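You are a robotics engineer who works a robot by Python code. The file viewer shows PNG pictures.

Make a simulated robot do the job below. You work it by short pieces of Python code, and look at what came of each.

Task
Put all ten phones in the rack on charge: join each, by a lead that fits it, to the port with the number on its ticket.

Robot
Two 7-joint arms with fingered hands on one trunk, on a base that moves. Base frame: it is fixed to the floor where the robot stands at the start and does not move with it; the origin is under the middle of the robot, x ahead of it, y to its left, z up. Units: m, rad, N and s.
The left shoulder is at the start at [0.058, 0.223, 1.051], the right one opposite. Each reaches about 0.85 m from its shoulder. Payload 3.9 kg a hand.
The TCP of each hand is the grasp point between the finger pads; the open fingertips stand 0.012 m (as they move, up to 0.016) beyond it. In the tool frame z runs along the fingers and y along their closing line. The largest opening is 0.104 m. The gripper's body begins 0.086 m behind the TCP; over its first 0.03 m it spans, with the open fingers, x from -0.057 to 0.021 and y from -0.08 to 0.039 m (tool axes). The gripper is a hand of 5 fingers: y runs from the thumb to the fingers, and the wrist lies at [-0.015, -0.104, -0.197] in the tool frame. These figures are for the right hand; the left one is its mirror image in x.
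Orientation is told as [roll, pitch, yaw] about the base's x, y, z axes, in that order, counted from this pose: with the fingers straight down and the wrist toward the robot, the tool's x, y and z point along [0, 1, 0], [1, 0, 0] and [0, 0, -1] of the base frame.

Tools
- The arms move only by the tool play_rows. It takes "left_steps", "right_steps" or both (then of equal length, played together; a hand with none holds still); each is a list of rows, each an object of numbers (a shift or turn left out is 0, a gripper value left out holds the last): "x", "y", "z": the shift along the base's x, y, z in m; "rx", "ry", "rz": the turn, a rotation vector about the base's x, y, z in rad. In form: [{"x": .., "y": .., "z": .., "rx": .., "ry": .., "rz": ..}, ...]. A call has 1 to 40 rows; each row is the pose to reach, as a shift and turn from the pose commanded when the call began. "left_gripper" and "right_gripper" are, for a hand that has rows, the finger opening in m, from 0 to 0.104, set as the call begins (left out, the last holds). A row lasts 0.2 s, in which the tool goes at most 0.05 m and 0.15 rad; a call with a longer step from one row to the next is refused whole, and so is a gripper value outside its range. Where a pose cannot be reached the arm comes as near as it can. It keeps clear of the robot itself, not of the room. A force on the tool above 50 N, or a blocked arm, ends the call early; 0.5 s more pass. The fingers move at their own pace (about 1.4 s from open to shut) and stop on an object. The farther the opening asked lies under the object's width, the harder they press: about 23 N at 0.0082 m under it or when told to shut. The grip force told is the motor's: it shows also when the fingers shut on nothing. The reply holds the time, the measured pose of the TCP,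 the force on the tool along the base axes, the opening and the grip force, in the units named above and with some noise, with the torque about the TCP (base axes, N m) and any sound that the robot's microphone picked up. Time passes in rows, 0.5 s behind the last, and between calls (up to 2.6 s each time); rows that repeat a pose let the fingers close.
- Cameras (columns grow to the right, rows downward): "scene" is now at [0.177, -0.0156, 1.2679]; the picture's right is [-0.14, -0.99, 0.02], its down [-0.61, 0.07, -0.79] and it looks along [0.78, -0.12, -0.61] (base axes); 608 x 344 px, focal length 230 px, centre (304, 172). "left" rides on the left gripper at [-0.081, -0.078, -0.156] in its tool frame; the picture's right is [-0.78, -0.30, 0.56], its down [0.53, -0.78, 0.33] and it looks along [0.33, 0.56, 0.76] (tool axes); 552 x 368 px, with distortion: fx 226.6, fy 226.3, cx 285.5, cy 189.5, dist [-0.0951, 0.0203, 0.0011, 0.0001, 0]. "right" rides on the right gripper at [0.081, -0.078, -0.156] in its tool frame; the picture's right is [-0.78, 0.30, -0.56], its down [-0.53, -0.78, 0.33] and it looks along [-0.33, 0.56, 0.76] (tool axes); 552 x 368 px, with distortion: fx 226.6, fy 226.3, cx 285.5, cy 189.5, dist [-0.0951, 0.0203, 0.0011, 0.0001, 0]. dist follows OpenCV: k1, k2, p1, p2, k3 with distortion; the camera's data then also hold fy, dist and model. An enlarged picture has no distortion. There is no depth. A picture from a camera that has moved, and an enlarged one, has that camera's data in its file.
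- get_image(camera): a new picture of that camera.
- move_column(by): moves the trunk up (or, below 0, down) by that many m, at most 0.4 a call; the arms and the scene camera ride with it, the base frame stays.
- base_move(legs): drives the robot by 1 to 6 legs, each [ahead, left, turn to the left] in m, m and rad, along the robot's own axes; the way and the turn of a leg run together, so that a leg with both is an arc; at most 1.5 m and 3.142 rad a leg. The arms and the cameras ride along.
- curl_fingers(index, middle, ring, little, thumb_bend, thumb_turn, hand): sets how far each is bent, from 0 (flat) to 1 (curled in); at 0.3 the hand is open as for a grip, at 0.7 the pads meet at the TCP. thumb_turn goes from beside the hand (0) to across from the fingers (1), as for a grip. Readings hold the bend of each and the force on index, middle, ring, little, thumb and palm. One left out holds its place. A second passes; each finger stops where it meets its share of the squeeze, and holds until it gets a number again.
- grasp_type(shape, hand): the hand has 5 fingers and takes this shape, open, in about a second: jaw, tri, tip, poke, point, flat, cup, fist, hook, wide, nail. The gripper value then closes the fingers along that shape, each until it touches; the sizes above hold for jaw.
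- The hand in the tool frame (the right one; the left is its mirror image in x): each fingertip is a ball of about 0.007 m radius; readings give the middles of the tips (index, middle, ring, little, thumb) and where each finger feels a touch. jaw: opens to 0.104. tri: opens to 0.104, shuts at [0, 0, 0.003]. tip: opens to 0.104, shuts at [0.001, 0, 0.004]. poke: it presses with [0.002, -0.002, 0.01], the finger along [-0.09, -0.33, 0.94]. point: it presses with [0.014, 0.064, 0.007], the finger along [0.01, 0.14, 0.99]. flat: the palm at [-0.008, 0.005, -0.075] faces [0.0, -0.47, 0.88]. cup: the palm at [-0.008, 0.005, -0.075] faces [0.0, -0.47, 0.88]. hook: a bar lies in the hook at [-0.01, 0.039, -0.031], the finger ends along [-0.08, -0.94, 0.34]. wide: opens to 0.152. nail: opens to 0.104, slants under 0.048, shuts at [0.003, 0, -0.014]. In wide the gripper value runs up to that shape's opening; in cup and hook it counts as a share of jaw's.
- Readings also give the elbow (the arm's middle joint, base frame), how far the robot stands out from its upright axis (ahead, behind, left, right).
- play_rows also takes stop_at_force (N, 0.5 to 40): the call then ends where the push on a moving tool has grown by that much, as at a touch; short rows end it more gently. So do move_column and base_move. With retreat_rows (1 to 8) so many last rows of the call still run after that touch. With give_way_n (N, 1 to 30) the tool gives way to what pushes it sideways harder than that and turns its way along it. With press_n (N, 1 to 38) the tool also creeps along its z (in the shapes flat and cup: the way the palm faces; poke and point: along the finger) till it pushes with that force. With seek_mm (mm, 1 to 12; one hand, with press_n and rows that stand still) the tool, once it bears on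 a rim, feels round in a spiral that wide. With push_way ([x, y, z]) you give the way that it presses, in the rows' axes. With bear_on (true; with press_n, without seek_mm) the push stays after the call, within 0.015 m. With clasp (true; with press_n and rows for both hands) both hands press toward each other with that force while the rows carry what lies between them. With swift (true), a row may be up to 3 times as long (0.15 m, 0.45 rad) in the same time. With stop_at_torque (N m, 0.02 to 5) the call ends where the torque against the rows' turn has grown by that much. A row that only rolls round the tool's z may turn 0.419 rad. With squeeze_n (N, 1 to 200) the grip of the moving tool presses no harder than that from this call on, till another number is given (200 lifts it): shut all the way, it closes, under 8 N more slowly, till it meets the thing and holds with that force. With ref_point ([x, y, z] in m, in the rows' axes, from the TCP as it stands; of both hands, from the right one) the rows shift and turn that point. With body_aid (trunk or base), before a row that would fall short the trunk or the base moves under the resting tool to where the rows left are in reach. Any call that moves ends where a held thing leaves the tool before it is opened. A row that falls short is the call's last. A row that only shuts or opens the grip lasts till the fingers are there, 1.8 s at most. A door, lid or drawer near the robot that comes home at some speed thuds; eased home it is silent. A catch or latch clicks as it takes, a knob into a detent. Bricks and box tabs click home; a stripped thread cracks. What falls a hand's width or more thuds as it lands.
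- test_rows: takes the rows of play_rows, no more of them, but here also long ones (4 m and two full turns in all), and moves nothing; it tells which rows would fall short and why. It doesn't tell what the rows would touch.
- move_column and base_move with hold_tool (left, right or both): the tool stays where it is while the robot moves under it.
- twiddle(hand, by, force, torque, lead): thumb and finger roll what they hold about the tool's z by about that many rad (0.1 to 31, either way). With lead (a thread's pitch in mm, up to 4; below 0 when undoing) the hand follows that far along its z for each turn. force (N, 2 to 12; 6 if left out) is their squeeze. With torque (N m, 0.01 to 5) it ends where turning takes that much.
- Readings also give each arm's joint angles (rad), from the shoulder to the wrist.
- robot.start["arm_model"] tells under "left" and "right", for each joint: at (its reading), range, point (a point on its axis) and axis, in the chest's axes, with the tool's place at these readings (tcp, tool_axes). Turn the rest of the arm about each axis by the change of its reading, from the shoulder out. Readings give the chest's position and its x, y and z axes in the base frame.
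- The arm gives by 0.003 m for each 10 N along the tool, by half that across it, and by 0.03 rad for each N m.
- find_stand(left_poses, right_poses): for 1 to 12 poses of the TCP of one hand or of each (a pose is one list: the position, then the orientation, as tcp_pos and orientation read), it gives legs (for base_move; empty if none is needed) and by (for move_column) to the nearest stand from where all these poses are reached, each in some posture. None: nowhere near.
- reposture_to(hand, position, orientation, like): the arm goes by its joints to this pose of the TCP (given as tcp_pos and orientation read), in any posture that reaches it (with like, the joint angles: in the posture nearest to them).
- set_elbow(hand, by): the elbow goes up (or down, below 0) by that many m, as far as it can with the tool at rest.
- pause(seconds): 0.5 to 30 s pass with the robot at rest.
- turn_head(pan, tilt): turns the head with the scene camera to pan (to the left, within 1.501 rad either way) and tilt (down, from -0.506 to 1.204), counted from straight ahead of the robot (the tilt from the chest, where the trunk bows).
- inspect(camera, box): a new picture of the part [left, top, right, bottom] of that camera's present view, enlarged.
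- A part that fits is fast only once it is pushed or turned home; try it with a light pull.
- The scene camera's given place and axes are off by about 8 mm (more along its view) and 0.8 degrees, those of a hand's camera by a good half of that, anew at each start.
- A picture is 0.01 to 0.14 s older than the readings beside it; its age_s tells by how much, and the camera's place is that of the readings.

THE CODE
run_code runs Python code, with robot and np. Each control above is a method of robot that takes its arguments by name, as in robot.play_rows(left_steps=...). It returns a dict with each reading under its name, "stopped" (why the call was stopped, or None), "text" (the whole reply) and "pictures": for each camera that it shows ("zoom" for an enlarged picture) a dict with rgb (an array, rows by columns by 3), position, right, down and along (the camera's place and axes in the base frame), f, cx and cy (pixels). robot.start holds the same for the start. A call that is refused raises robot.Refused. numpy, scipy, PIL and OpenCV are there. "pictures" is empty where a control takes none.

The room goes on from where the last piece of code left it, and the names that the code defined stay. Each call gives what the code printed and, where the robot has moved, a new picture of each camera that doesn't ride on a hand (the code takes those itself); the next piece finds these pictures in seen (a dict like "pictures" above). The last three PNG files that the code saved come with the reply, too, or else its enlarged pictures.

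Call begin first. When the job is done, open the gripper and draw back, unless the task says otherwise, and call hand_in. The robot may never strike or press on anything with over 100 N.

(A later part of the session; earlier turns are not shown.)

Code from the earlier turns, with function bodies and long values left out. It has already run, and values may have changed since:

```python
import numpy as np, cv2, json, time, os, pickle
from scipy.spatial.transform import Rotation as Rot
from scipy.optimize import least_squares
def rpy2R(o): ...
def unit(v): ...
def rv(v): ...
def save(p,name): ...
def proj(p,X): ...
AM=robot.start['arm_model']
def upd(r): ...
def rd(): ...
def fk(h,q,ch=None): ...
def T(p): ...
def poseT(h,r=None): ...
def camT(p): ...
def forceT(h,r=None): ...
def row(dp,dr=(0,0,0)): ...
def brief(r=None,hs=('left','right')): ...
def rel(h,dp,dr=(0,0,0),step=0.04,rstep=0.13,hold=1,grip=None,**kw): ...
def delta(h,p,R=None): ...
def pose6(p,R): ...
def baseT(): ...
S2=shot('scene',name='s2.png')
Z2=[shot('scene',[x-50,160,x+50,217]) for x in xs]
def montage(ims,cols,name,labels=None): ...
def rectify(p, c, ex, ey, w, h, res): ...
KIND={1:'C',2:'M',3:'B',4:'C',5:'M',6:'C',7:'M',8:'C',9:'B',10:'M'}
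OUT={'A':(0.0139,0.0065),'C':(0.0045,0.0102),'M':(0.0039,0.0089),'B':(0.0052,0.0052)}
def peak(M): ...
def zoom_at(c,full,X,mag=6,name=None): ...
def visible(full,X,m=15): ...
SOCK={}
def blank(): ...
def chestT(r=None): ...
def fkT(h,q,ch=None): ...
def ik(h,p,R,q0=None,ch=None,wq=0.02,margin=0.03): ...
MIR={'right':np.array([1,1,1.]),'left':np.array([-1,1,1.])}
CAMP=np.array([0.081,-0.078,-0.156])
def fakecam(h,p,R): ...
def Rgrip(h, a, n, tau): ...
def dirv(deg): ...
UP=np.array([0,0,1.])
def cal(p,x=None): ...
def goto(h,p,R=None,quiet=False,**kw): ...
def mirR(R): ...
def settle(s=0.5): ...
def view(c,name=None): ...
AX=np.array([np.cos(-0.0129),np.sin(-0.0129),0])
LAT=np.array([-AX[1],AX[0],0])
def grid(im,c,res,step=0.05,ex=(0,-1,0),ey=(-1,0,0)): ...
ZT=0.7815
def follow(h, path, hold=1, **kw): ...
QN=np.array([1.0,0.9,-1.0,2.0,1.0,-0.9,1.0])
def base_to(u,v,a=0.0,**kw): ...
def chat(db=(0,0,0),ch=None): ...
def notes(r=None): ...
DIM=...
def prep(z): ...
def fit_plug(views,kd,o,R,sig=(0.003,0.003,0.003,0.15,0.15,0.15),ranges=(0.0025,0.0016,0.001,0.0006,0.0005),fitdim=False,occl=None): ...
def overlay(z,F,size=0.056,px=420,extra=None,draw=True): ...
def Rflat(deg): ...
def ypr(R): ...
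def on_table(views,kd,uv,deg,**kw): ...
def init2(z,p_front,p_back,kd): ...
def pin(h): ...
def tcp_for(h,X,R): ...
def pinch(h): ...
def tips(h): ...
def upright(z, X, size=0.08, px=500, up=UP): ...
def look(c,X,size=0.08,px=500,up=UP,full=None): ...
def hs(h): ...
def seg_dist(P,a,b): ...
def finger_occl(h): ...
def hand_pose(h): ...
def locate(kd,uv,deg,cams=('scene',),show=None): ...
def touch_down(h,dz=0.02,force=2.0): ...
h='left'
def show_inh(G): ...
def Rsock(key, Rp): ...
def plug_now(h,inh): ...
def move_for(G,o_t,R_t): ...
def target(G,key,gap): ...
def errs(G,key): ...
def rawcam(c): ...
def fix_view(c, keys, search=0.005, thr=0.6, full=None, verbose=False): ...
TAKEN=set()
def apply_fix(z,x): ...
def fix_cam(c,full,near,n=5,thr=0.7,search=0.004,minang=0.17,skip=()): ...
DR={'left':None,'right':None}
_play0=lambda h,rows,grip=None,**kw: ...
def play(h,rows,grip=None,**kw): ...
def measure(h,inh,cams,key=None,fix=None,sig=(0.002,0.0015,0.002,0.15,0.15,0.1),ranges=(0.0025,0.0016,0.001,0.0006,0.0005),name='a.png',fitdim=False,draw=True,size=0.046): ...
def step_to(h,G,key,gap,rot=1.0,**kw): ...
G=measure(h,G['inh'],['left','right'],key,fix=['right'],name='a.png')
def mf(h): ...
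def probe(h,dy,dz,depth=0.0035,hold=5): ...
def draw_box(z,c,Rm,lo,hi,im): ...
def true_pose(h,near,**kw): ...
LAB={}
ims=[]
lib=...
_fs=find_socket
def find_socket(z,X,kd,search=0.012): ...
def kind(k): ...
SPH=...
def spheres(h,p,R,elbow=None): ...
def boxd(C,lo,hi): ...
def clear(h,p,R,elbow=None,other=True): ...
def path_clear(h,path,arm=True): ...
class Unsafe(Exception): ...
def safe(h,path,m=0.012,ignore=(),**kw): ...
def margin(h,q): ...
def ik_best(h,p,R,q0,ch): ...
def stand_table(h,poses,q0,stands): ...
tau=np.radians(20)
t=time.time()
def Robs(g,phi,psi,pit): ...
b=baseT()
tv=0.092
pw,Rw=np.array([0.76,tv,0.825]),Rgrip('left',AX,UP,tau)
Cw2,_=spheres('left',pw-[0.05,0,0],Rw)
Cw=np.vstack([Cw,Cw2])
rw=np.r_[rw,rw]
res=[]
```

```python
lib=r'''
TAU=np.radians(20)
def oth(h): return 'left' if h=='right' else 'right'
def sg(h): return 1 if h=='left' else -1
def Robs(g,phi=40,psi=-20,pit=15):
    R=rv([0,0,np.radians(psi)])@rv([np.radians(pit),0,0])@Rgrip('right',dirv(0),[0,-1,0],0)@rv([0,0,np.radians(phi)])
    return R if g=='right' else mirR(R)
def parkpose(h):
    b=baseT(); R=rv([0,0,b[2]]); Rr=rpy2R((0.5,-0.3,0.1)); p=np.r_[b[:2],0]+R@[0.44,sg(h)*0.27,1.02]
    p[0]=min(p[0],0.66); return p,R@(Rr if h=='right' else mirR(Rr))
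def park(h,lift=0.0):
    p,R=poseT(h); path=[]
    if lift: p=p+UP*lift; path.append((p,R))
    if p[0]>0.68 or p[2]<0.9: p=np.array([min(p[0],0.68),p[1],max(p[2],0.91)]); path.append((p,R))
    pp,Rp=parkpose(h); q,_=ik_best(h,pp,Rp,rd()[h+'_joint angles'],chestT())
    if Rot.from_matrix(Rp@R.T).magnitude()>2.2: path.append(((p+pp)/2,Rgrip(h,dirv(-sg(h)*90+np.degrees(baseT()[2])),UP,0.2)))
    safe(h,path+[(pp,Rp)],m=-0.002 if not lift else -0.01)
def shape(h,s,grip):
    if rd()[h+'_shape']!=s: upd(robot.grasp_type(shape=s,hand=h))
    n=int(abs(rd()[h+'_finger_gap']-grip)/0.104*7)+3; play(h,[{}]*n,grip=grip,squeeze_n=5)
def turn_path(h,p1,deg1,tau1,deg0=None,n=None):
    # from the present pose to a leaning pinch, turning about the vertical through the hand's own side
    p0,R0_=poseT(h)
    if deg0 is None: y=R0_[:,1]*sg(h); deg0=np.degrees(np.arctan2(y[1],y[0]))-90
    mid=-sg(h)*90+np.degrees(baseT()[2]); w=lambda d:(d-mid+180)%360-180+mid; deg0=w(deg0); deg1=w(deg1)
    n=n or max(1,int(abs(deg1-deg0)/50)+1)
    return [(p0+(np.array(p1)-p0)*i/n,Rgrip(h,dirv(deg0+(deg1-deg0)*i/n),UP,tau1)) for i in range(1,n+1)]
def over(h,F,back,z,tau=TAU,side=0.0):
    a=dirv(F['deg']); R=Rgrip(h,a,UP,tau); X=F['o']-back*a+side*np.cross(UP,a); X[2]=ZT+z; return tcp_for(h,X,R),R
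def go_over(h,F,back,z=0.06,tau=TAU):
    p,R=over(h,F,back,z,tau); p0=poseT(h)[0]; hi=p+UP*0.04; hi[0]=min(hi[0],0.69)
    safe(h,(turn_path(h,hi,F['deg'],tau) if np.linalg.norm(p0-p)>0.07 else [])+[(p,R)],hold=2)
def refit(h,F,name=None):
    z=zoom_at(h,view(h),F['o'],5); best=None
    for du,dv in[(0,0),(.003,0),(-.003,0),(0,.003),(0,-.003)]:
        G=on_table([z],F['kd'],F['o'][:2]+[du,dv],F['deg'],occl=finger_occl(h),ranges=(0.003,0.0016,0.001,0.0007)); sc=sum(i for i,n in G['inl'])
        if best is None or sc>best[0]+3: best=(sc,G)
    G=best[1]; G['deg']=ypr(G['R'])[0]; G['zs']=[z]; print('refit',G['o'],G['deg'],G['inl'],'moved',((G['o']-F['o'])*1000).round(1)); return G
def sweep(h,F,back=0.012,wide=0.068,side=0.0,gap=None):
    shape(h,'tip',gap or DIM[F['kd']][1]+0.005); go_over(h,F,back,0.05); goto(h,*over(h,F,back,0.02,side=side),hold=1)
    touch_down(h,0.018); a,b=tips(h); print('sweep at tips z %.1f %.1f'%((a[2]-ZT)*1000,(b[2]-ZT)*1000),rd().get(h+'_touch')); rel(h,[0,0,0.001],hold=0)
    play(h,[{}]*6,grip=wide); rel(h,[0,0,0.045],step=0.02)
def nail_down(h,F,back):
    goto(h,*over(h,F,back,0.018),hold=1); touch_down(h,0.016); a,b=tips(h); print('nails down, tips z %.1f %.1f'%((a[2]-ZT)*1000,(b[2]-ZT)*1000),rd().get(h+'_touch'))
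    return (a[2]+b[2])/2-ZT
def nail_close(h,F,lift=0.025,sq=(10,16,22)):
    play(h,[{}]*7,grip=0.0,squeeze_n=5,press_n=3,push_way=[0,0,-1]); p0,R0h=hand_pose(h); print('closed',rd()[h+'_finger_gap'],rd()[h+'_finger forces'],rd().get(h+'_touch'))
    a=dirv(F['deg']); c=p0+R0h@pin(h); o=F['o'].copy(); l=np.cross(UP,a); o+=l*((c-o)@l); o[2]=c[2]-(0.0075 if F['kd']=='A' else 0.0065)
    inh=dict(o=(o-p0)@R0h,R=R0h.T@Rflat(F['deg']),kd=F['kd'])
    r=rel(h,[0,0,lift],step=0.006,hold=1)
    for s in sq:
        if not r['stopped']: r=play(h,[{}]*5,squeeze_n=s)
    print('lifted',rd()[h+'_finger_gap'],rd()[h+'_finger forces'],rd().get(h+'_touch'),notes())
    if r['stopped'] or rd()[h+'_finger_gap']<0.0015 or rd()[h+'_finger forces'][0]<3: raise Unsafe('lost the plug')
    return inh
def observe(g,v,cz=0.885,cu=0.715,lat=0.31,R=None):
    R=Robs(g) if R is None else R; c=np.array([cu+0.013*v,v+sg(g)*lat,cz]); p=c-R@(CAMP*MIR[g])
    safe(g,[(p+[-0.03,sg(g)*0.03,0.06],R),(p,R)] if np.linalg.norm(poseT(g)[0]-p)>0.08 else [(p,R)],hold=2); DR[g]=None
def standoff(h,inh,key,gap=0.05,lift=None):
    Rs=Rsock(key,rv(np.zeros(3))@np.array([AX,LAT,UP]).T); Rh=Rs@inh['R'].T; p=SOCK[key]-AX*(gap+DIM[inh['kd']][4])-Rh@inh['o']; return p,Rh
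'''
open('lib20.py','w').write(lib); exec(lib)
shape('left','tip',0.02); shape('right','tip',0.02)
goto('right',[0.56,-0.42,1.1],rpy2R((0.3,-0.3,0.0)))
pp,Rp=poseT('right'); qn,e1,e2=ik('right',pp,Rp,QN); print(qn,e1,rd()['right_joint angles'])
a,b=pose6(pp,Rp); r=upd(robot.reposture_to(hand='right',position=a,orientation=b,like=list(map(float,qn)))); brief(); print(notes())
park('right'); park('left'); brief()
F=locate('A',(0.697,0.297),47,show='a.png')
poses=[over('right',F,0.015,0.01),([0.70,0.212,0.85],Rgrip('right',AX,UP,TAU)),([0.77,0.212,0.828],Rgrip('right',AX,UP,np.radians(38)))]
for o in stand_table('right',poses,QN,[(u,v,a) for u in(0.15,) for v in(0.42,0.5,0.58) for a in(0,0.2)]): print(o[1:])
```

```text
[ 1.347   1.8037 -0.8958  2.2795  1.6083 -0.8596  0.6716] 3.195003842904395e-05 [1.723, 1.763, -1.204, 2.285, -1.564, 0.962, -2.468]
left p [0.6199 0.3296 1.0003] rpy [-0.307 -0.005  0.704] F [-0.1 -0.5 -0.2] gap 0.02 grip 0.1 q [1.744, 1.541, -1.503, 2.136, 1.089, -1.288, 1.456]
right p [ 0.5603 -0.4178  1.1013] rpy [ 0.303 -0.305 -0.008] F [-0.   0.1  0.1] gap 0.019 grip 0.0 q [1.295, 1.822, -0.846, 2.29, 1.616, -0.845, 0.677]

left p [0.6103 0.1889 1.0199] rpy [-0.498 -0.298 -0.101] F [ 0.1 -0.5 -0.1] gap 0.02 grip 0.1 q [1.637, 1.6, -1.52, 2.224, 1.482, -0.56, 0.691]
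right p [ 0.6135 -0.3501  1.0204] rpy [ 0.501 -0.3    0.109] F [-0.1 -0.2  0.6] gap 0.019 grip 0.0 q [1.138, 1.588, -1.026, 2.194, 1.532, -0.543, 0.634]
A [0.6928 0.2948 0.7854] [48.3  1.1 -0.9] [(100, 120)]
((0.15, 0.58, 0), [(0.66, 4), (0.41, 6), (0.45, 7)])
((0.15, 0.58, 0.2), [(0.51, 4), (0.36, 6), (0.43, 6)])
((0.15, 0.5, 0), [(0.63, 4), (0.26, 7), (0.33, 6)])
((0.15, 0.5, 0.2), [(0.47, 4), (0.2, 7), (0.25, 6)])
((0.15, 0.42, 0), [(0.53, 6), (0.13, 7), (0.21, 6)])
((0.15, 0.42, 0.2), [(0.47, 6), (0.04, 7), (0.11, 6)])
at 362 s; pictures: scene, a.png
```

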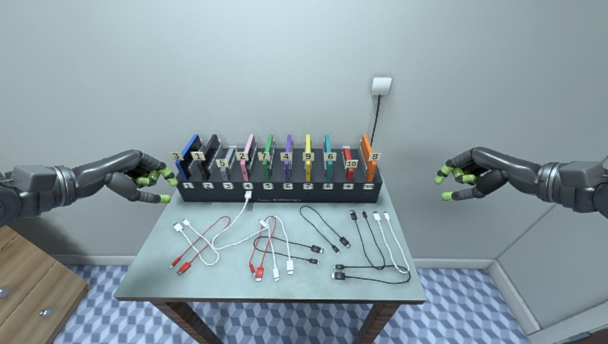

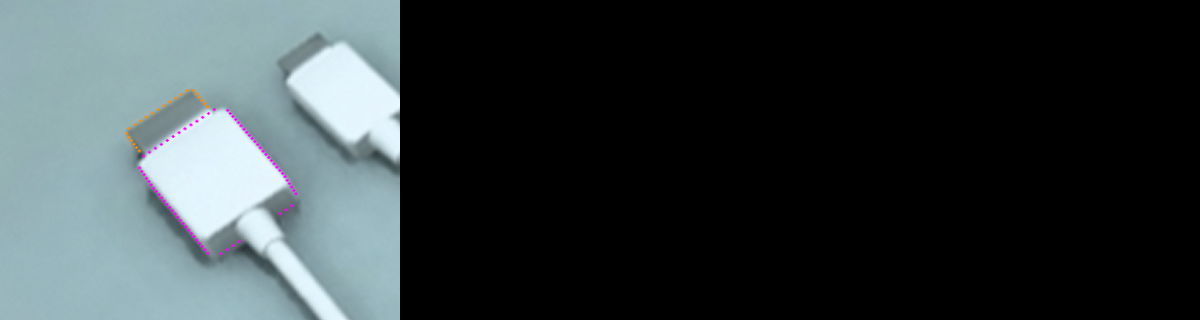

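```python
lib=r'''
_clear=clear
def clear(h,p,R,elbow=None,other=True):
    d=_clear(h,p,R,elbow,other); C,r=spheres(h,p,R,elbow); x=1.08-abs(C[:,1])-r; d['room']=(float(x.min()),int(x.argmin())); return d
def parkpose(h):
    b=baseT(); R=rv([0,0,b[2]]); Rr=rpy2R((0.5,-0.3,0.1)); p=np.r_[b[:2],0]+R@[0.46,sg(h)*0.17,1.0]
    p[0]=min(p[0],0.66); return p,R@(Rr if h=='right' else mirR(Rr))
def drive(u,v,a=0.0):
    for h in('left','right'):
        e=T(rd()[h+'_elbow'])
        if abs(e[1]-baseT()[1]+v)>0.92: upd(robot.set_elbow(hand=h,by=-0.15))
    so=rd()['stands out']
    if v+so[2]>1.05 or v-so[3]<-1.05: raise Unsafe(f'stands out {so}')
    base_to(u,v,a); DR.update(left=None,right=None); print('base',baseT())
def aim_head(X):
    c,C=chestT(); d=C.T@(np.array(X)-(c+C@[0.13,0,0.24])); upd(robot.turn_head(pan=float(np.clip(np.arctan2(d[1],d[0]),-1.4,1.4)),tilt=float(np.clip(np.arctan2(-d[2],np.hypot(d[0],d[1])),-0.5,1.2))))
'''
open('lib21.py','w').write(lib); exec(lib)
park('left'); park('right'); print(rd()['stands out'])
drive(0.15,0.52); aim_head([0.7,0.2,0.8]); print(rd()['stands out'])
h='right'; shape(h,'tip',0.021); go_over(h,F,0.012,0.06); F=refit(h,F); ims=[look(h,F['o'],0.12,up=dirv(F['deg']))[0]]
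sweep(h,F); ims.append(look(h,F['o'],0.12,up=dirv(F['deg']))[0]); F=refit(h,F); ims.append(overlay(F['zs'][0],F)); montage(ims,3,'a.png');
```

```text
[0.497, 0.391, 0.6, 0.603]
Traceback (most recent call last):
  File "code63", line 21, in <module>
    drive(0.15,0.52); aim_head([0.7,0.2,0.8]); print(rd()['stands out'])
    ~~~~~^^^^^^^^^^^
Unsafe: stands out [0.498, 0.392, 0.577, 0.603]
at 370 s; pictures: scene
```

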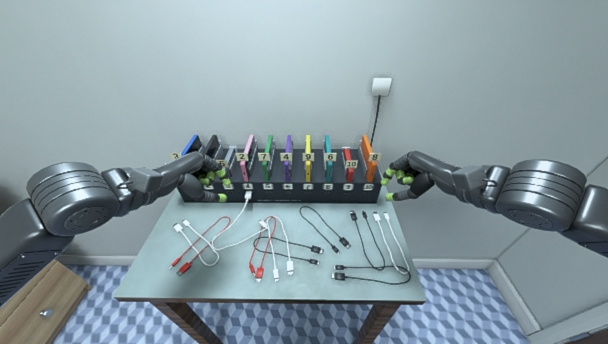

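```python
brief(); print(T(rd()['left_elbow']))
upd(robot.set_elbow(hand='left',by=-0.15)); print(T(rd()['left_elbow']),rd()['stands out'],rd()['left_joint angles'],notes())
blank()
```

```text
left p [0.6296 0.0908 1.0009] rpy [-0.5   -0.303 -0.092] F [ 0.1 -1.1 -0.3] gap 0.02 grip 0.2 q [0.623, 1.018, -0.387, 2.304, 0.962, -1.059, 0.955]
right p [ 0.6316 -0.2513  0.9989] rpy [ 0.5   -0.298  0.104] F [-0.4  0.  -0.2] gap 0.019 grip 0.1 q [1.171, 1.272, -1.075, 2.281, 0.96, -0.747, 1.178]
[0.317  0.4172 0.9945]
[0.3586 0.2173 0.8552] [0.498, 0.392, 0.353, 0.604] [0.511, 0.213, 0.154, 2.304, 0.74, -1.731, 0.382]
at 374 s; pictures: scene, x.png
```

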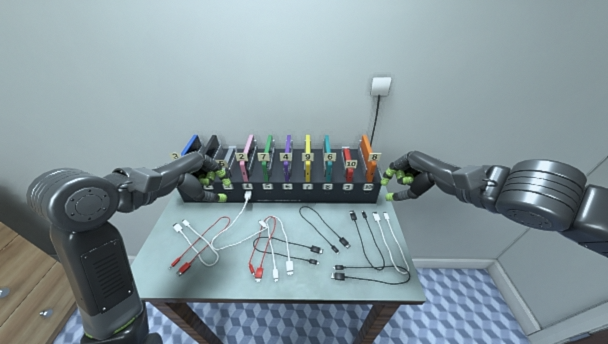

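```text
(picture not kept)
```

```python
lib=r'''
def drive(u,v,a=0.0):
    for h,i in(('left',2),('right',3)):
        for k in range(3):
            if sg(h)*v+rd()['stands out'][i]>1.03 and T(rd()[h+'_elbow'])[2]>0.9: upd(robot.set_elbow(hand=h,by=-0.09))
    so=rd()['stands out']
    if v+so[2]>1.05 or v-so[3]<-1.05: raise Unsafe(f'stands out {so}')
    base_to(u,v,a); DR.update(left=None,right=None); print('base',baseT())
'''
open('lib22.py','w').write(lib); exec(lib)
drive(0.15,0.52); aim_head([0.7,0.2,0.8]); print(rd()['stands out'])
h='right'; shape(h,'tip',0.021); go_over(h,F,0.012,0.06); F=refit(h,F); ims=[look(h,F['o'],0.12,up=dirv(F['deg']))[0]]
sweep(h,F); ims.append(look(h,F['o'],0.12,up=dirv(F['deg']))[0]); F=refit(h,F); ims.append(overlay(F['zs'][0],F)); montage(ims,3,'a.png');
```

```text
base [ 0.1598  0.5317 -0.0035]
[0.498, 0.392, 0.355, 0.604]
refit [0.6938 0.2964 0.7853] 48.4 [(86, 94)] moved [ 1.   1.6 -0.1]
sweep at tips z 14.1 14.4 None
refit [0.6938 0.297  0.7855] 48.3 [(114, 129)] moved [-0.   0.5  0.1]
at 395 s; pictures: scene, a.png
```

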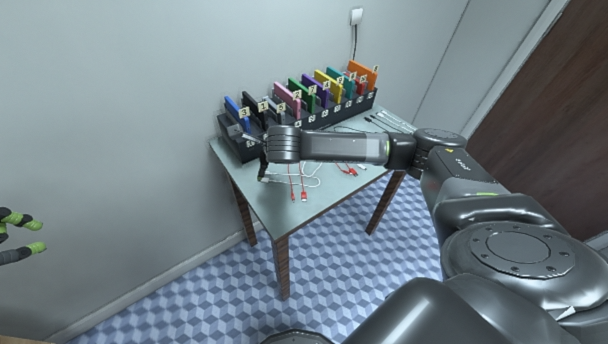

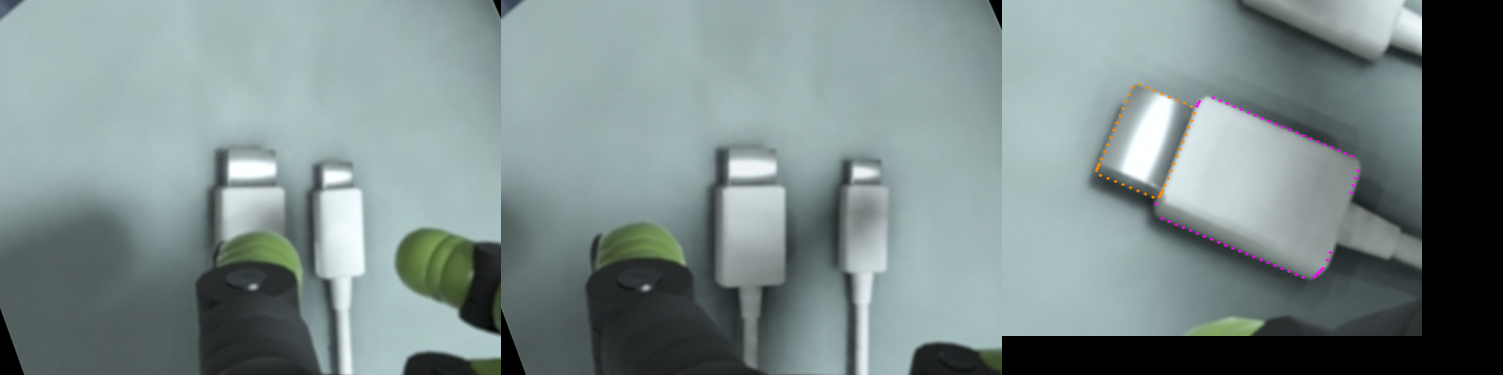

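```python
sweep(h,F,side=0.002); F=refit(h,F); ims=[look(h,F['o'],0.14,up=dirv(F['deg']))[0]]
shape(h,'nail',0.022); zz=nail_down(h,F,0.016); ims.append(look(h,F['o'],0.10,up=dirv(F['deg']))[0]); montage(ims,2,'a.png');
```

```text
sweep at tips z 6.5 7.0 [None, None, None, None, [-0.0065, -0.0199, 0.0111]]
refit [0.6941 0.2962 0.7855] 48.3 [(113, 129)] moved [ 0.4 -0.8  0. ]
nails down, tips z 6.9 7.9 [None, None, None, None, [-0.0026, -0.0209, -0.0076]]
at 416 s; pictures: scene, a.png
```

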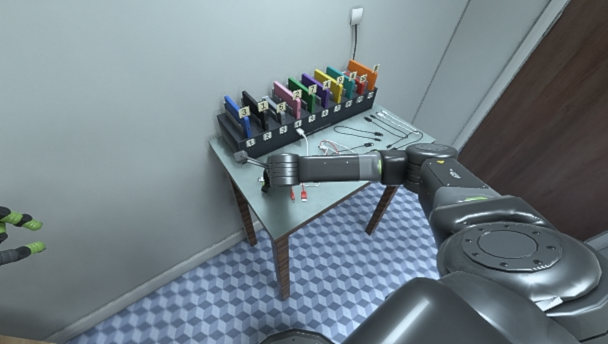

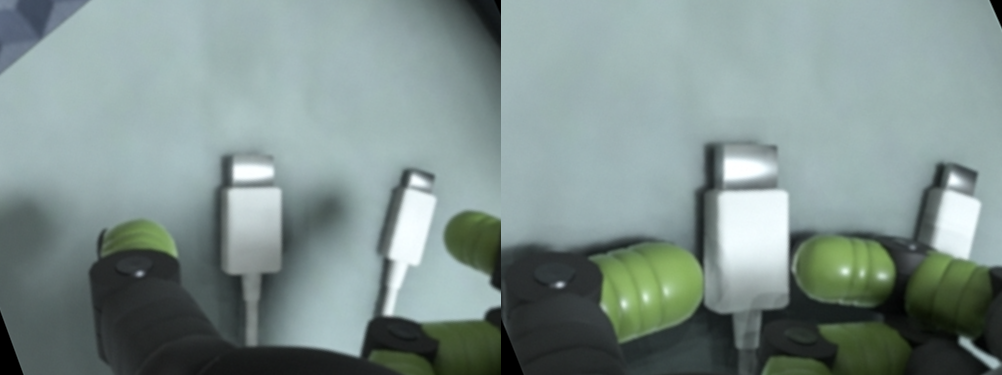

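```python
rel(h,dirv(F['deg'])*0.0015+UP*0.0005,hold=1); inh=nail_close(h,F); key='p2'
p,R=standoff(h,inh,key); p0,R0_=poseT(h); safe(h,[(p0+UP*0.025,R0_),(p,R)],step=0.02,rstep=0.1,hold=2,m=0.008); brief(hs=[h])
observe('left',SOCK[key][1]); brief(hs=['left']); print(rd()['stands out'])
G=measure(h,inh,[h,oth(h)],key,name='a.png',ranges=(0.004,0.0025,0.0016,0.001,0.0006,0.0005)); save(G['fulls'][oth(h)],'b.png')
```

```text
closed 0.0118 [6.1, 0.0, 0.0, 0.0, 6.2, 0.0] [[0.0014, 0.0081, -0.0109], None, None, None, [0.0024, -0.0095, -0.0132]]
lifted 0.0096 [9.2, 0.0, 0.0, 0.0, 9.2, 0.0] [[0.0012, 0.0071, -0.0099], None, None, None, [0.0021, -0.009, -0.0125]] 
right p [0.7097 0.2124 0.8245] rpy [ 0.342 -0.005 -1.582] F [-0.4  0.1 -0.2] gap 0.0096 grip 9.9 q [1.023, 0.684, -1.082, 1.634, 0.408, -1.897, 2.353]
Traceback (most recent call last):
  File "code67", line 4, in <module>
    observe('left',SOCK[key][1]); brief(hs=['left']); print(rd()['stands out'])
    ~~~~~~~^^^^^^^^^^^^^^^^^^^^^
Unsafe: left too near: {'other': (-0.003, 1)}
at 430 s; pictures: scene
```

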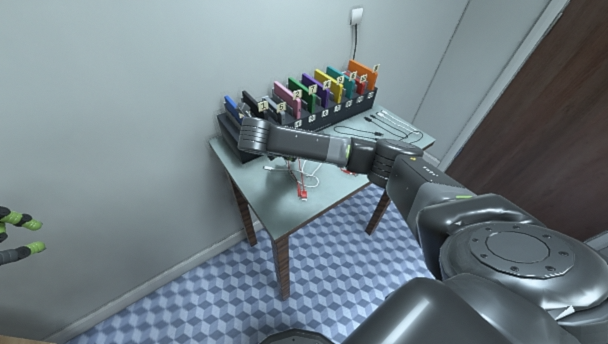

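```python
lib=r'''
def observe(g,v,cz=0.885,cu=0.715,lat=0.32,R=None):
    R=Robs(g) if R is None else R; c=np.array([cu+0.013*v,v+sg(g)*lat,cz]); p=c-R@(CAMP*MIR[g])
    safe(g,[(p+[-0.02,sg(g)*0.09,0.02],R),(p,R)] if np.linalg.norm(poseT(g)[0]-p)>0.08 else [(p,R)],hold=2); DR[g]=None
'''
open('lib23.py','w').write(lib); exec(lib)
observe('left',SOCK[key][1]); brief(); print(rd()['stands out']); hs(h); print(rd()[h+'_fingertips'][0::4],rd().get(h+'_touch'))
G=measure(h,inh,[h,oth(h)],key,name='a.png',ranges=(0.004,0.0025,0.0016,0.001,0.0006,0.0005)); save(G['fulls'][oth(h)],'b.png')
```

```text
left p [0.6644 0.3485 0.9193] rpy [ 1.96   0.834 -2.498] F [-0.1  0.6  0.5] gap 0.02 grip 0.1 q [0.796, 0.086, -0.782, 1.339, 1.649, -0.993, 2.744]
right p [0.7097 0.212  0.8243] rpy [ 0.342 -0.005 -1.579] F [-0.6  0.3  0.8] gap 0.0096 grip 9.9 q [1.021, 0.684, -1.082, 1.635, 0.408, -1.899, 2.351]
[0.563, 0.392, 0.311, 0.496]
right pinch [0.7078 0.2121 0.8385] tips z 56.5 58.5 F [-0.6  0.3  0.8] meanF [-0.   -0.03 -0.16] gap 0.0096 grip 9.9 ff [9.1, 0.0, 0.0, 0.0, 9.1, 0.1] 
[[0.0044, 0.0127, -0.0129], [0.003, -0.0145, -0.0157]] [[0.0008, 0.0073, -0.0091], None, None, None, [0.0023, -0.0093, -0.0124]]
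  fix right [ 1.4 -0.7  0.7 -0.1  1.2  0.4] [('p2', 0.88, 0.1), ('l2', 0.93, 0.22), ('l1', 0.92, 0.13), ('p1', 0.83, 0.12), ('s2', 0.95, 0.15)] 
  fix left [ 0.7  0.  -0.7  0.7 -1.   0.6] [('p2', 0.83, 0.17), ('l2', 0.96, 0.25), ('p1', 0.88, 0.16), ('l1', 0.96, 0.17), ('s2', 0.9, 0.1)] 
plug [0.7252 0.2111 0.8319] shift [-0.2 -0.   0.2] [-5.6 -1.4  0.8] sd [0.03 0.06 0.08] [0.9 0.5 0.3] [(74, 81), (62, 81)]
  tip-socket mm (in,left,up) [-50.28  -1.44   0.45] rot deg (roll,pitch,yaw) [-5.6 -1.1  0.9]
at 440 s; pictures: scene, a.png, b.png
```

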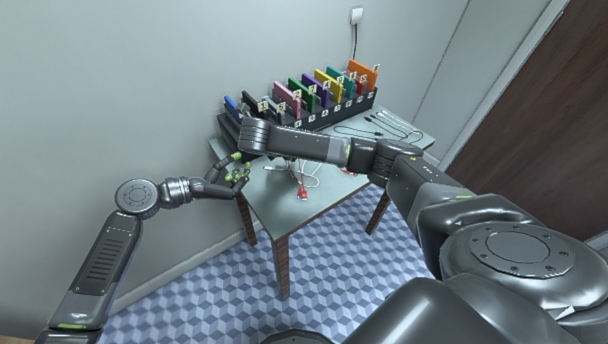

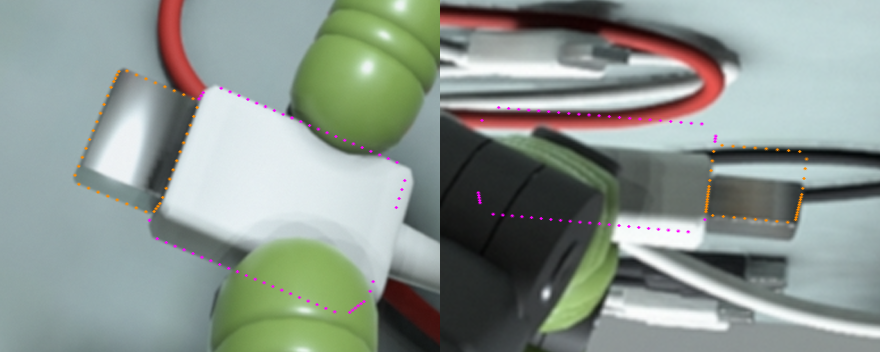

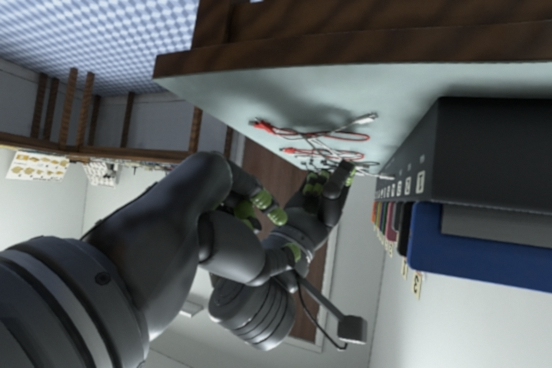

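```python
c2=cal(S2)['position']; L0={k:SOCK[k].copy() for k in LAB}
O=[]
for c in('right','left'):
    full=view(c); ob=[]
    for k in('p1','p2','p3','s1','s2','s3','l1','l2','l3'):
        if not visible(full,SOCK[k]): continue
        z=zoom_at(c,full,SOCK[k],6); Y,s,_=find_socket(z,SOCK[k],kind(k),0.006)
        if s>0.75: ob.append((k,unit(Y-z['position'])))
    O.append((full,ob)); print([k for k,_ in ob])
def f(x):
    E=[]
    for i,(full,ob) in enumerate(O):
        y=x[1+6*i:7+6*i]
        for k,d in ob:
            X=SOCK[k]
            if k[0]=='l': r=X-c2; X=X+r/(r@AX)*x[0]
            E.append(np.cross(rv(y[3:])@d,X-full['position']-y[:3])/0.00008)
        E.append(y/0.0015)
    return np.concatenate(E)
s=least_squares(f,np.zeros(13),x_scale=0.001); print(s.x*1000,s.cost,np.abs(s.fun).max()*0.08)
for k in LAB: r=L0[k]-c2; SOCK[k]=L0[k]+r/(r@AX)*s.x[0]
lib=r'''
def multi_fit(zs,kd,o,R,starts,occl,sig,ranges):
    res=[]
    for d in starts:
        G=fit_plug(zs,kd,o+d,R,sig=sig,ranges=(0.0012,0.0008,0.0006),occl=occl); res.append((sum(i-0.7*(n-i) for i,n in G['inl']),G))
    res.sort(key=lambda t:-t[0]); G=res[0][1]
    G=fit_plug(zs,kd,G['o'],G['R'],sig=sig,ranges=(0.0008,0.0006,0.0005),occl=occl)
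    G['x']=np.r_[(G['o']-o)@R,Rot.from_matrix(R.T@G['R']).as_rotvec()]; return G
def measure(h,inh,cams,key=None,fix=None,sig=(0.002,0.0015,0.002,0.1,0.1,0.1),wide=False,name='a.png',draw=True,size=0.046,px=400):
    fulls={c:view(c) for c in cams}; p,R=(fulls[h]['tcp'],fulls[h]['Rtool']) if h in fulls else hand_pose(h)
    o=p+R@inh['o']; zs=[]; fixes={}; kd=inh['kd']
    for c in cams:
        z=zoom_at(c,fulls[c],o+R@inh['R'][:,0]*0.002,6); x=None
        if key and (fix is None or c in fix): x=fix_cam(c,fulls[c],SOCK[key])
        elif c==h and DR[h] is not None:
            dR=DR[h][1]@R.T; cp=fulls[c]['position']; x=np.r_[DR[h][0]+dR@(cp-p)-cp,Rot.from_matrix(dR).as_rotvec()]
        if x is not None:
            z=apply_fix(z,x); fixes[c]=x
            if c==h:
                cp=fulls[c]['position']; p=cp+x[:3]+rv(x[3:])@(p-cp); R=rv(x[3:])@R
                if key and (fix is None or c in fix): DR[h]=(p,R,0.0)
        zs.append(z)
    o=p+R@inh['o']; Rp=R@inh['R']; occl=finger_occl(h); d=unit(o-zs[0]['position']); o0,Rp0=o,Rp
    if wide:
        G=fit_plug(zs[:1],kd,o,Rp,sig=(0.003,0.002,0.001,0.04,0.04,0.1),ranges=(0.003,0.002,0.0012,0.0008),occl=occl); o=G['o']-d*((G['o']-o)@d); Rp=G['R']
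    G=multi_fit(zs,kd,o,Rp,[d*s*0.001 for s in((-4.5,-3,-1.5,0,1.5,3) if wide else(-1,0,1))] if len(zs)>1 else [0*d],occl,sig,None)
    G['x']=np.r_[(G['o']-o0)@Rp0,Rot.from_matrix(Rp0.T@G['R']).as_rotvec()]
    G['inh']=dict(o=(G['o']-p)@R,R=R.T@G['R'],kd=kd); G['zs']=zs; G['hand']=(p,R); G['fulls']=fulls; G['fixes']=fixes
    print('plug shift',(G['x'][:3]*1000).round(1),np.degrees(G['x'][3:6]).round(1),G['inl'],'pinch in plug',((p+R@pin(h)-G['o'])@G['R']*1000).round(1))
    ex=[]
    if key:
        G['err']=errs(G,key); w,hh=OUT[kind(key)]; ex=[SOCK[key]+LAT*a*w/2+UP*b*hh/2 for a in(-1,1) for b in(-1,1)]
    G['ims']=[overlay(z,G,size,px=px,extra=ex,draw=draw) for z in zs]
    if name: montage(G['ims'],len(zs),name)
    return G
_fc=fix_cam
import io,contextlib
def fix_cam(c,full,near,**kw):
    s=io.StringIO()
    with contextlib.redirect_stdout(s): x=_fc(c,full,near,**kw)
    t=s.getvalue(); good=eval(t[t.index('[(') :t.index(')]')+2]) if '[(' in t and '[]' not in t else []
    print('  fix',c,(x*1000).round(1),'n',len(good),'worst',max([g[2] for g in good],default=None))
    if len(good)<2: print('   FEW LANDMARKS',t)
    return x
'''
open('lib24.py','w').write(lib); exec(lib)
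G=measure(h,inh,[h,oth(h)],key,wide=True)
```

```text
['p1', 'p2', 'p3', 's1', 's2', 's3', 'l1', 'l2', 'l3']
['p1', 'p2', 'p3', 's1', 's2', 's3', 'l1', 'l2', 'l3']
[ 0.2351  1.499  -0.5688  0.8147 -0.0005  1.3949  0.0441  0.9304  0.1357 -0.8292  0.2988 -1.5309  0.1   ] 3.4325624537972015 0.0816503852571185
  fix right [ 1.4 -0.5  0.8 -0.4  0.9  0.4] n 5 worst 0.06
  fix left [ 0.9  0.  -0.8  0.4 -1.2  0.2] n 5 worst 0.05
plug shift [-0.1  0.2  3. ] [ 0.2 -1.2 -4.4] [(83, 87), (80, 85)] pinch in plug [-16.1  -1.4   4.8]
  tip-socket mm (in,left,up) [-50.14  -1.9    3.36] rot deg (roll,pitch,yaw) [ 0.2 -1.  -4.3]
at 445 s; pictures: a.png
```

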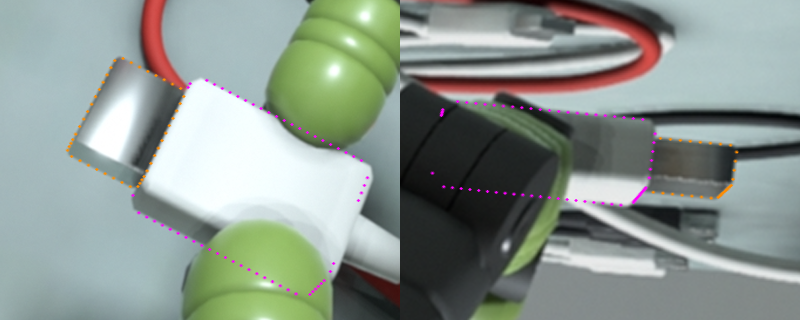

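```python
lib=r'''
_fo=finger_occl
def finger_occl(h):
    f=_fo(h); o=np.array([0.7817,0.0021,0]); M=np.array([AX,LAT,UP]).T
    boxes=[((-0.0003,-0.308,0.7),(0.16,0.308,0.8803))]
    for i in range(1,11):
        s=(SOCK[f's{i}']-o)@M; b=KIND[i]=='B'; boxes.append(((s[0]-0.0003,s[1]-(0.008 if b else 0.0065),0.88),(0.15,s[1]+(0.008 if b else 0.0065),0.922 if b else 0.946)))
    def occl(z,X):
        out=f(z,X); P=(X-o)@M; D=(z['position']-o)@M-P; D[np.abs(D)<1e-9]=1e-9
        for lo,hi in boxes:
            t0=(np.array(lo)-P)/D; t1=(np.array(hi)-P)/D; a=np.minimum(t0,t1).max(1); b=np.maximum(t0,t1).min(1); out|=(b>np.maximum(a,0))&(a<1)
        return out
    return occl
def mf(h): return T(rd()[h+'_mean force']) if h+'_mean force' in rd() else forceT(h)
def push(h,start,upto,fmax,step=0.0015,extra_after_snap=True,steer=0.0):
    tot=start; log=[]; snap=False
    while tot<upto-1e-6:
        f=mf(h) if log else np.zeros(3); side=steer*(LAT*np.clip(f@LAT,-3,3)+UP*np.clip(f[2],-3,3))
        r=rel(h,AX*step+side,step=0.0008,hold=3); tot+=step; f=mf(h); n=notes(); log.append('%.1f:%s%s'%(tot*1000,f.round(1).tolist(),' '+n if n else ''))
        if 'snap' in n or 'click' in n: snap=True; break
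        if r['stopped'] or -f@AX>fmax or np.linalg.norm(f[1:])>5: break
    print('push',*log,sep='  '); return tot,snap,r['stopped']
def sideview(c,key,size=0.04,px=400): return upright(zoom_at(c,view(c),SOCK[key]-AX*0.006,6),SOCK[key]-AX*0.008,size,px)
'''
open('lib25.py','w').write(lib); exec(lib)
step_to(h,G,key,0.047); G=measure(h,G['inh'],[h,oth(h)],key,name=None); ims=G['ims']
step_to(h,G,key,0.0015,rot=0.7); G=measure(h,G['inh'],[h,oth(h)],key,fix=[oth(h)],name=None); montage(ims+G['ims'],4,'a.png'); hs(h)
```

```text
fix right [ 0.7 -0.1  1.   1.6 -0.6  0.4] n 5 worst 0.14
  fix left [ 0.9  0.  -0.5  0.5 -1.3  0.3] n 5 worst 0.06
plug shift [-0.5  0.8 -0.2] [-0.2  1.2  2.6] [(78, 89), (80, 86)] pinch in plug [-15.8  -1.5   4.7]
  tip-socket mm (in,left,up) [-46.94   1.79  -0.  ] rot deg (roll,pitch,yaw) [-0.2  1.   2.8]
  fix left [ 1.1 -0.2 -0.6 -0.  -0.4 -0.6] n 5 worst 0.1
plug shift [-0.1 -0.1 -0.2] [-0.5 -0.4  0.6] [(46, 56), (59, 70)] pinch in plug [-15.7  -1.3   5. ]
  tip-socket mm (in,left,up) [-1.59  0.03 -0.18] rot deg (roll,pitch,yaw) [-0.6 -0.1  1.5]
right pinch [0.7572 0.2113 0.8365] tips z 54.1 55.0 F [-0.3 -0.3  0.9] meanF [ 0.19  0.03 -0.25] gap 0.01 grip 10.3 ff [10.0, 0.0, 0.0, 0.1, 10.1, 0.1]
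at 452 s; pictures: scene, a.png
```

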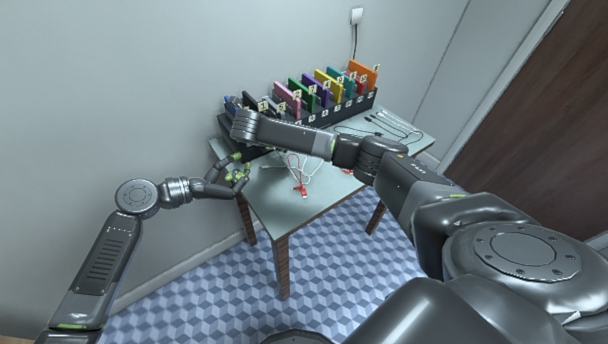

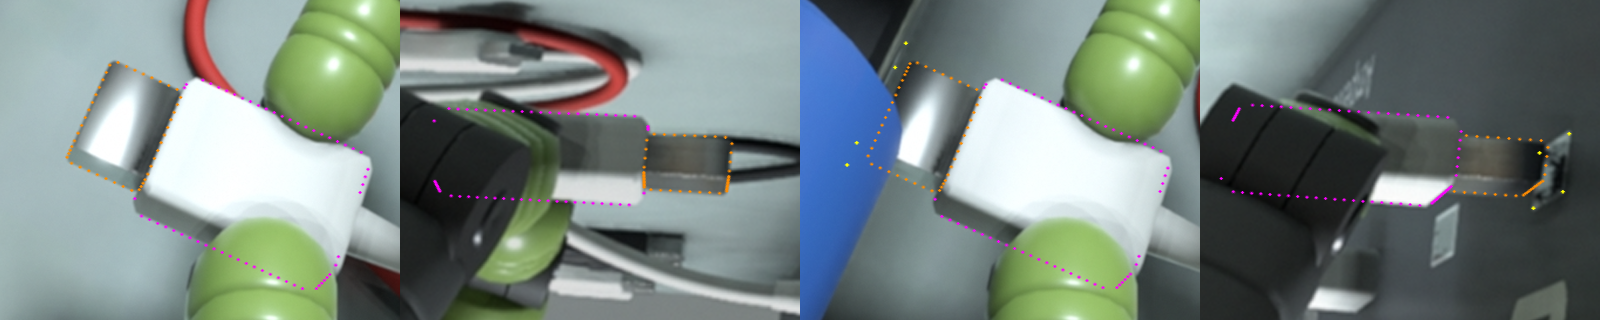

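```python
step_to(h,G,key,0.0005,rot=0.0,hold=1); res=push(h,-0.0005,0.0175,11); print(res); hs(h)
montage([sideview(oth(h),key),upright(zoom_at(h,view(h),SOCK[key]-AX*0.012,6),SOCK[key]-AX*0.012,0.05,400,up=AX)],2,'a.png');
```

```text
push  1.0:[-0.5, -0.4, -0.4]  2.5:[-1.5, 0.1, -0.6]  4.0:[-3.9, -0.2, 0.3]  5.5:[-6.9, -1.7, 1.3]  7.0:[-10.0, -1.3, 1.2]  8.5:[-11.9, -0.6, 1.8]
(0.008499999999999999, False, None)
right pinch [0.7639 0.2095 0.8375] tips z 55.4 56.8 F [-12.2  -1.1   2.2] meanF [-11.93  -0.61   1.79] gap 0.0086 grip 22.2 ff [19.5, 0.0, 0.1, 0.1, 20.0, 0.1]
at 463 s; pictures: scene, a.png
```

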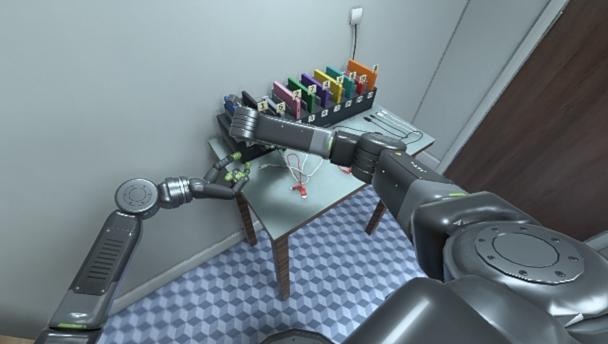

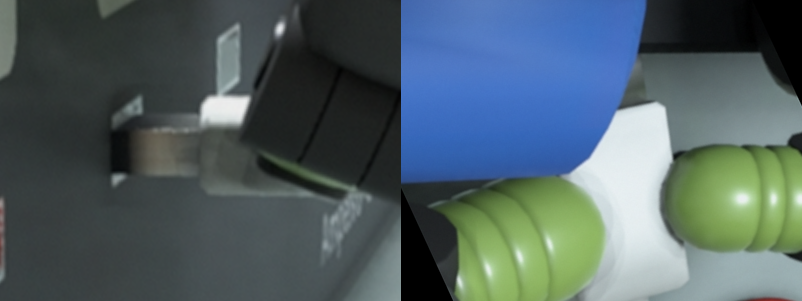

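```python
lib=r'''
def swing(h,about,dr,dp=(0,0,0),n=3,hold=3):
    p=poseT(h)[0]; rows=[]
    for i in range(1,n+1):
        w=np.array(dr)*i/n; rows.append(row(np.array(about)+rv(w)@(p-about)-p+np.array(dp)*i/n,w))
    return play(h,rows+[rows[-1]]*hold)
'''
open('lib26.py','w').write(lib); exec(lib)
DR[h]=(DR[h][0]-AX*0.004,DR[h][1],0.0); G2=measure(h,G['inh'],[h,oth(h)],key,fix=[oth(h)],name=None,wide=True); ims=G2['ims']
for i in range(3):
    swing(h,SOCK[key],[0,0,np.radians(-2.5)]); print(mf(h).round(1),notes())
G2=measure(h,G2['inh'],[h,oth(h)],key,fix=[oth(h)],name=None,wide=True); montage(ims+G2['ims'],4,'a.png');
```

```text
fix left [ 1.7 -0.2 -0.5 -0.3  0.5 -0.1] n 4 worst 0.09
plug shift [-2.7 -0.  -0.3] [ 1.4 -2.9  0.3] [(9, 11), (55, 66)] pinch in plug [-12.7  -1.1   6. ]
  tip-socket mm (in,left,up) [ 1.82 -0.04  0.17] rot deg (roll,pitch,yaw) [ 0.9 -3.   1.8]
[-5.4  0.6  1. ] 
[-5.1  0.3  1.4] 
[-4.1 -1.5  1.4] 
  fix left [ 0.5 -0.  -0.1  0.4 -0.2  0.5] n 5 worst 0.03
plug shift [ 1.2 -1.2 -1.5] [ 0.1 -4.6 -3.1] [(2, 2), (44, 45)] pinch in plug [-13.2  -0.6   8.5]
  tip-socket mm (in,left,up) [ 2.65 -2.19 -0.58] rot deg (roll,pitch,yaw) [ 0.6 -7.6 -8.8]
at 473 s; pictures: scene, a.png
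```

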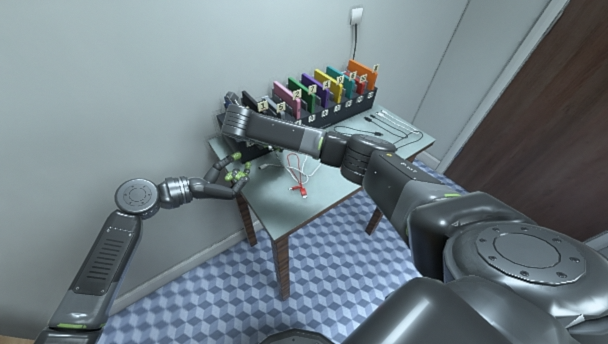

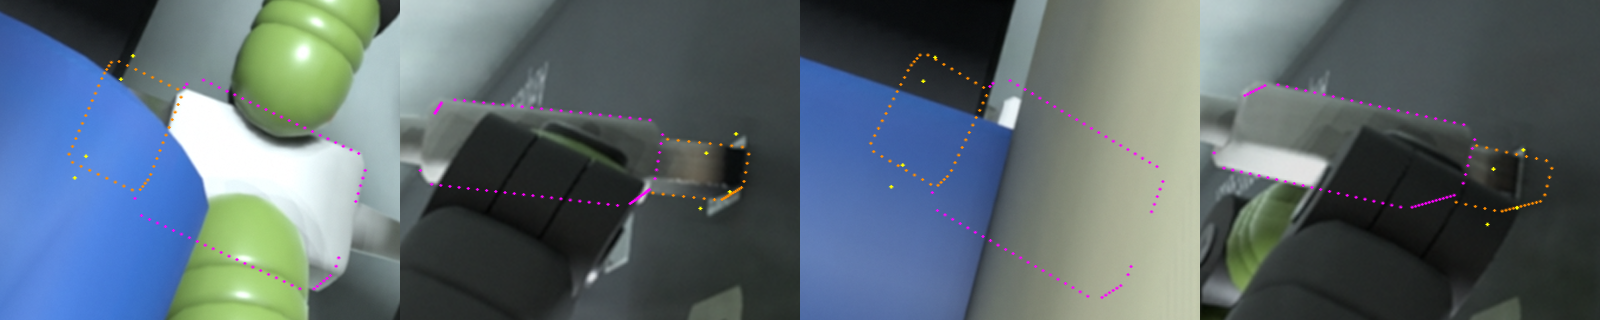

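```python
lib=r'''
def unload(h):
    for i in range(4):
        f=mf(h)
        if np.linalg.norm(f)<1.2: break
        rel(h,np.clip(f,-6,6)*0.00045,step=0.002,hold=3)
    print('unloaded',mf(h).round(1))
def true_pose(h,near,**kw):
    full=view(h); x=fix_cam(h,full,near,**kw); cp=full['position']; p=cp+x[:3]+rv(x[3:])@(full['tcp']-cp); R=rv(x[3:])@full['Rtool']; DR[h]=(p,R,0.0); return p,R,full,x
def seated(key,zs,h,depth=(0.003,0.005,0.007),Rp=None):
    kd=kind(key); Rs=Rsock(key,np.array([AX,LAT,UP]).T if Rp is None else Rp); res=[]; L=DIM[kd][4]; occl=finger_occl(h)
    for d in depth:
        for w in([0,0,0],[0,0.1,0],[0,-0.1,0],[0,0,0.1],[0,0,-0.1]):
            R=rv(w)@Rs; G=fit_plug(zs,kd,SOCK[key]-R[:,0]*(L-d),R,sig=(0.002,0.0005,0.0005,0.04,0.06,0.06),ranges=(0.0014,0.0009,0.0006),occl=occl); res.append((sum(i-0.7*(n-i) for i,n in G['inl']),G))
    G=max(res,key=lambda t:t[0])[1]; G['err']=errs(G,key); print('  seated fit',G['inl']); G['ims']=[overlay(z,G,0.05,px=400) for z in zs]; return G
def regrip_look(h,key,n=None,tau=38,use_other=True):
    n=UP if n is None else n; kd=kind(key)
    R=Rgrip(h,AX,n,np.radians(tau)); X=SOCK[key]-AX*0.036+n*0.03
    p0,R0_=poseT(h); safe(h,[(p0-AX*0.012+n*0.022,R0_)],m=-0.02,step=0.01,ignore=(key,)); shape(h,'tip',DIM[kd][1]+0.012); safe(h,[(tcp_for(h,X,R),R)],m=0.004,hold=3)
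    p,Rt,full,x=true_pose(h,SOCK[key],skip=(key,)); zs=[apply_fix(zoom_at(h,full,SOCK[key]-AX*0.012,6),x)]
    if use_other:
        g=oth(h); fr=view(g); zs.append(apply_fix(zoom_at(g,fr,SOCK[key]-AX*0.012,6),fix_cam(g,fr,SOCK[key],skip=(key,))))
    return seated(key,zs,h,depth=(0.003,0.006) if kd in'AB' else(0.003,0.005),Rp=np.array([AX,np.cross(n,AX),n]).T)
def regrip_push(h,key,Pg,back=0.015,sq=18,fmax=15):
    Xp=Pg['o']-Pg['R'][:,0]*back; cur=DR[h][0]+DR[h][1]@pin(h); d=Xp-cur
    rel(h,d*0.3+AX*(d@AX)*0.4,step=0.01,hold=0); cur=DR[h][0]+DR[h][1]@pin(h); rel(h,Xp-cur,step=0.008,hold=2,stop_at_force=4)
    if rd()['stopped']: raise Unsafe('touched on the way to the plug: '+notes())
    play(h,[{}]*7,grip=0.0,squeeze_n=5); play(h,[{}]*5,squeeze_n=sq); print('regrip',rd()[h+'_finger_gap'],rd()[h+'_finger forces'],rd().get(h+'_touch'),mf(h).round(1))
    e=SOCK[key]-Xp; e-=AX*(e@AX); rel(h,e,step=0.001,hold=3); print(' straightened by',(e*1000).round(1),mf(h).round(1))
    return push(h,0,0.016,fmax,steer=0.0001)
def finish(h,key,n=None,gap=0.03):
    n=UP if n is None else n
    r=rel(h,AX*0.001,hold=3); f0=-mf(h)@AX; rel(h,-AX*max(0,f0-3)*0.00065,step=0.002,hold=3)
    for i in range(9):
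        if mf(h)@AX>1.6: break
        rel(h,-AX*0.0008,hold=3)
    print('pushed',round(f0,1),'pull',mf(h).round(1),notes()); rel(h,AX*0.0008,hold=1); play(h,[{}]*4,grip=gap); TAKEN.add(key)
    rel(h,-AX*0.015+n*0.04,step=0.012)
'''
open('lib27.py','w').write(lib); exec(lib)
unload(h); play(h,[{}]*5,grip=0.024); ims=[sideview(oth(h),key)]
Pg=regrip_look(h,key); montage(ims+Pg['ims'],3,'a.png');
```

```text
unloaded [0.2 0.3 0.2]
  fix right [-0.1 -0.3  0.5  1.7  1.  -0.6] n 5 worst 0.09
  fix left [ 1.3  0.8 -1.1  0.1 -0.5 -0.1] n 5 worst 0.08
  tip-socket mm (in,left,up) [7.16 0.35 1.27] rot deg (roll,pitch,yaw) [ 0.8 -5.5 -0.1]
  seated fit [(26, 29), (20, 32)]
at 488 s; pictures: scene, a.png
```

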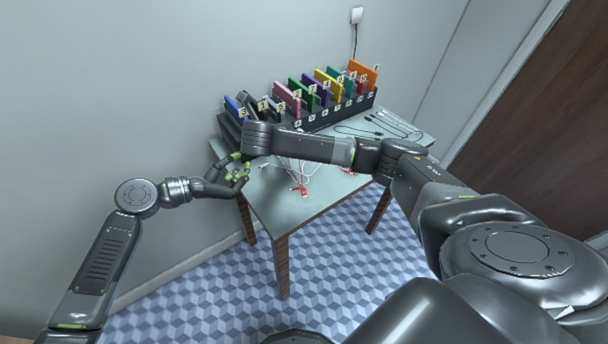

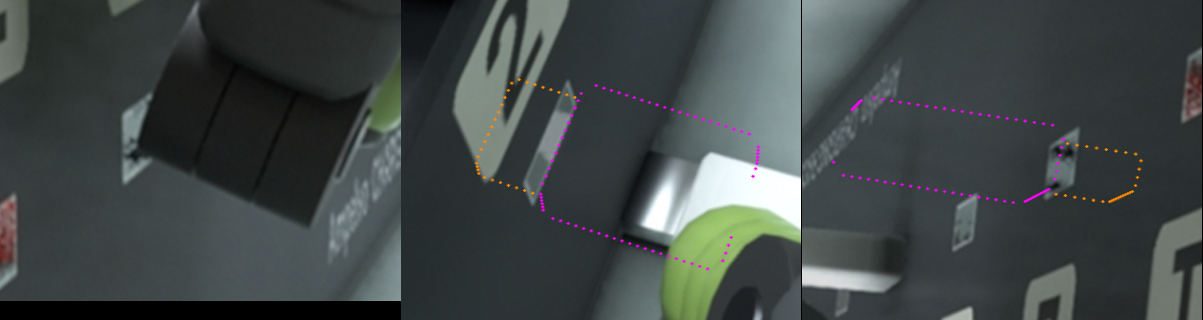

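```python
rel(h,-AX*0.03+UP*0.0,step=0.015); settle()
full=view(h); z=zoom_at(h,full,[0.76,0.21,ZT],3); c=np.array([0.74,0.21,ZT+0.006]); im=rectify(z,c,[0,-1,0],[-1,0,0],0.14,0.11,0.00025); 
montage([grid(im,c,0.00025,0.02),full['rgb']],2,'a.png');
```

```text
at 492 s; pictures: scene, a.png
```

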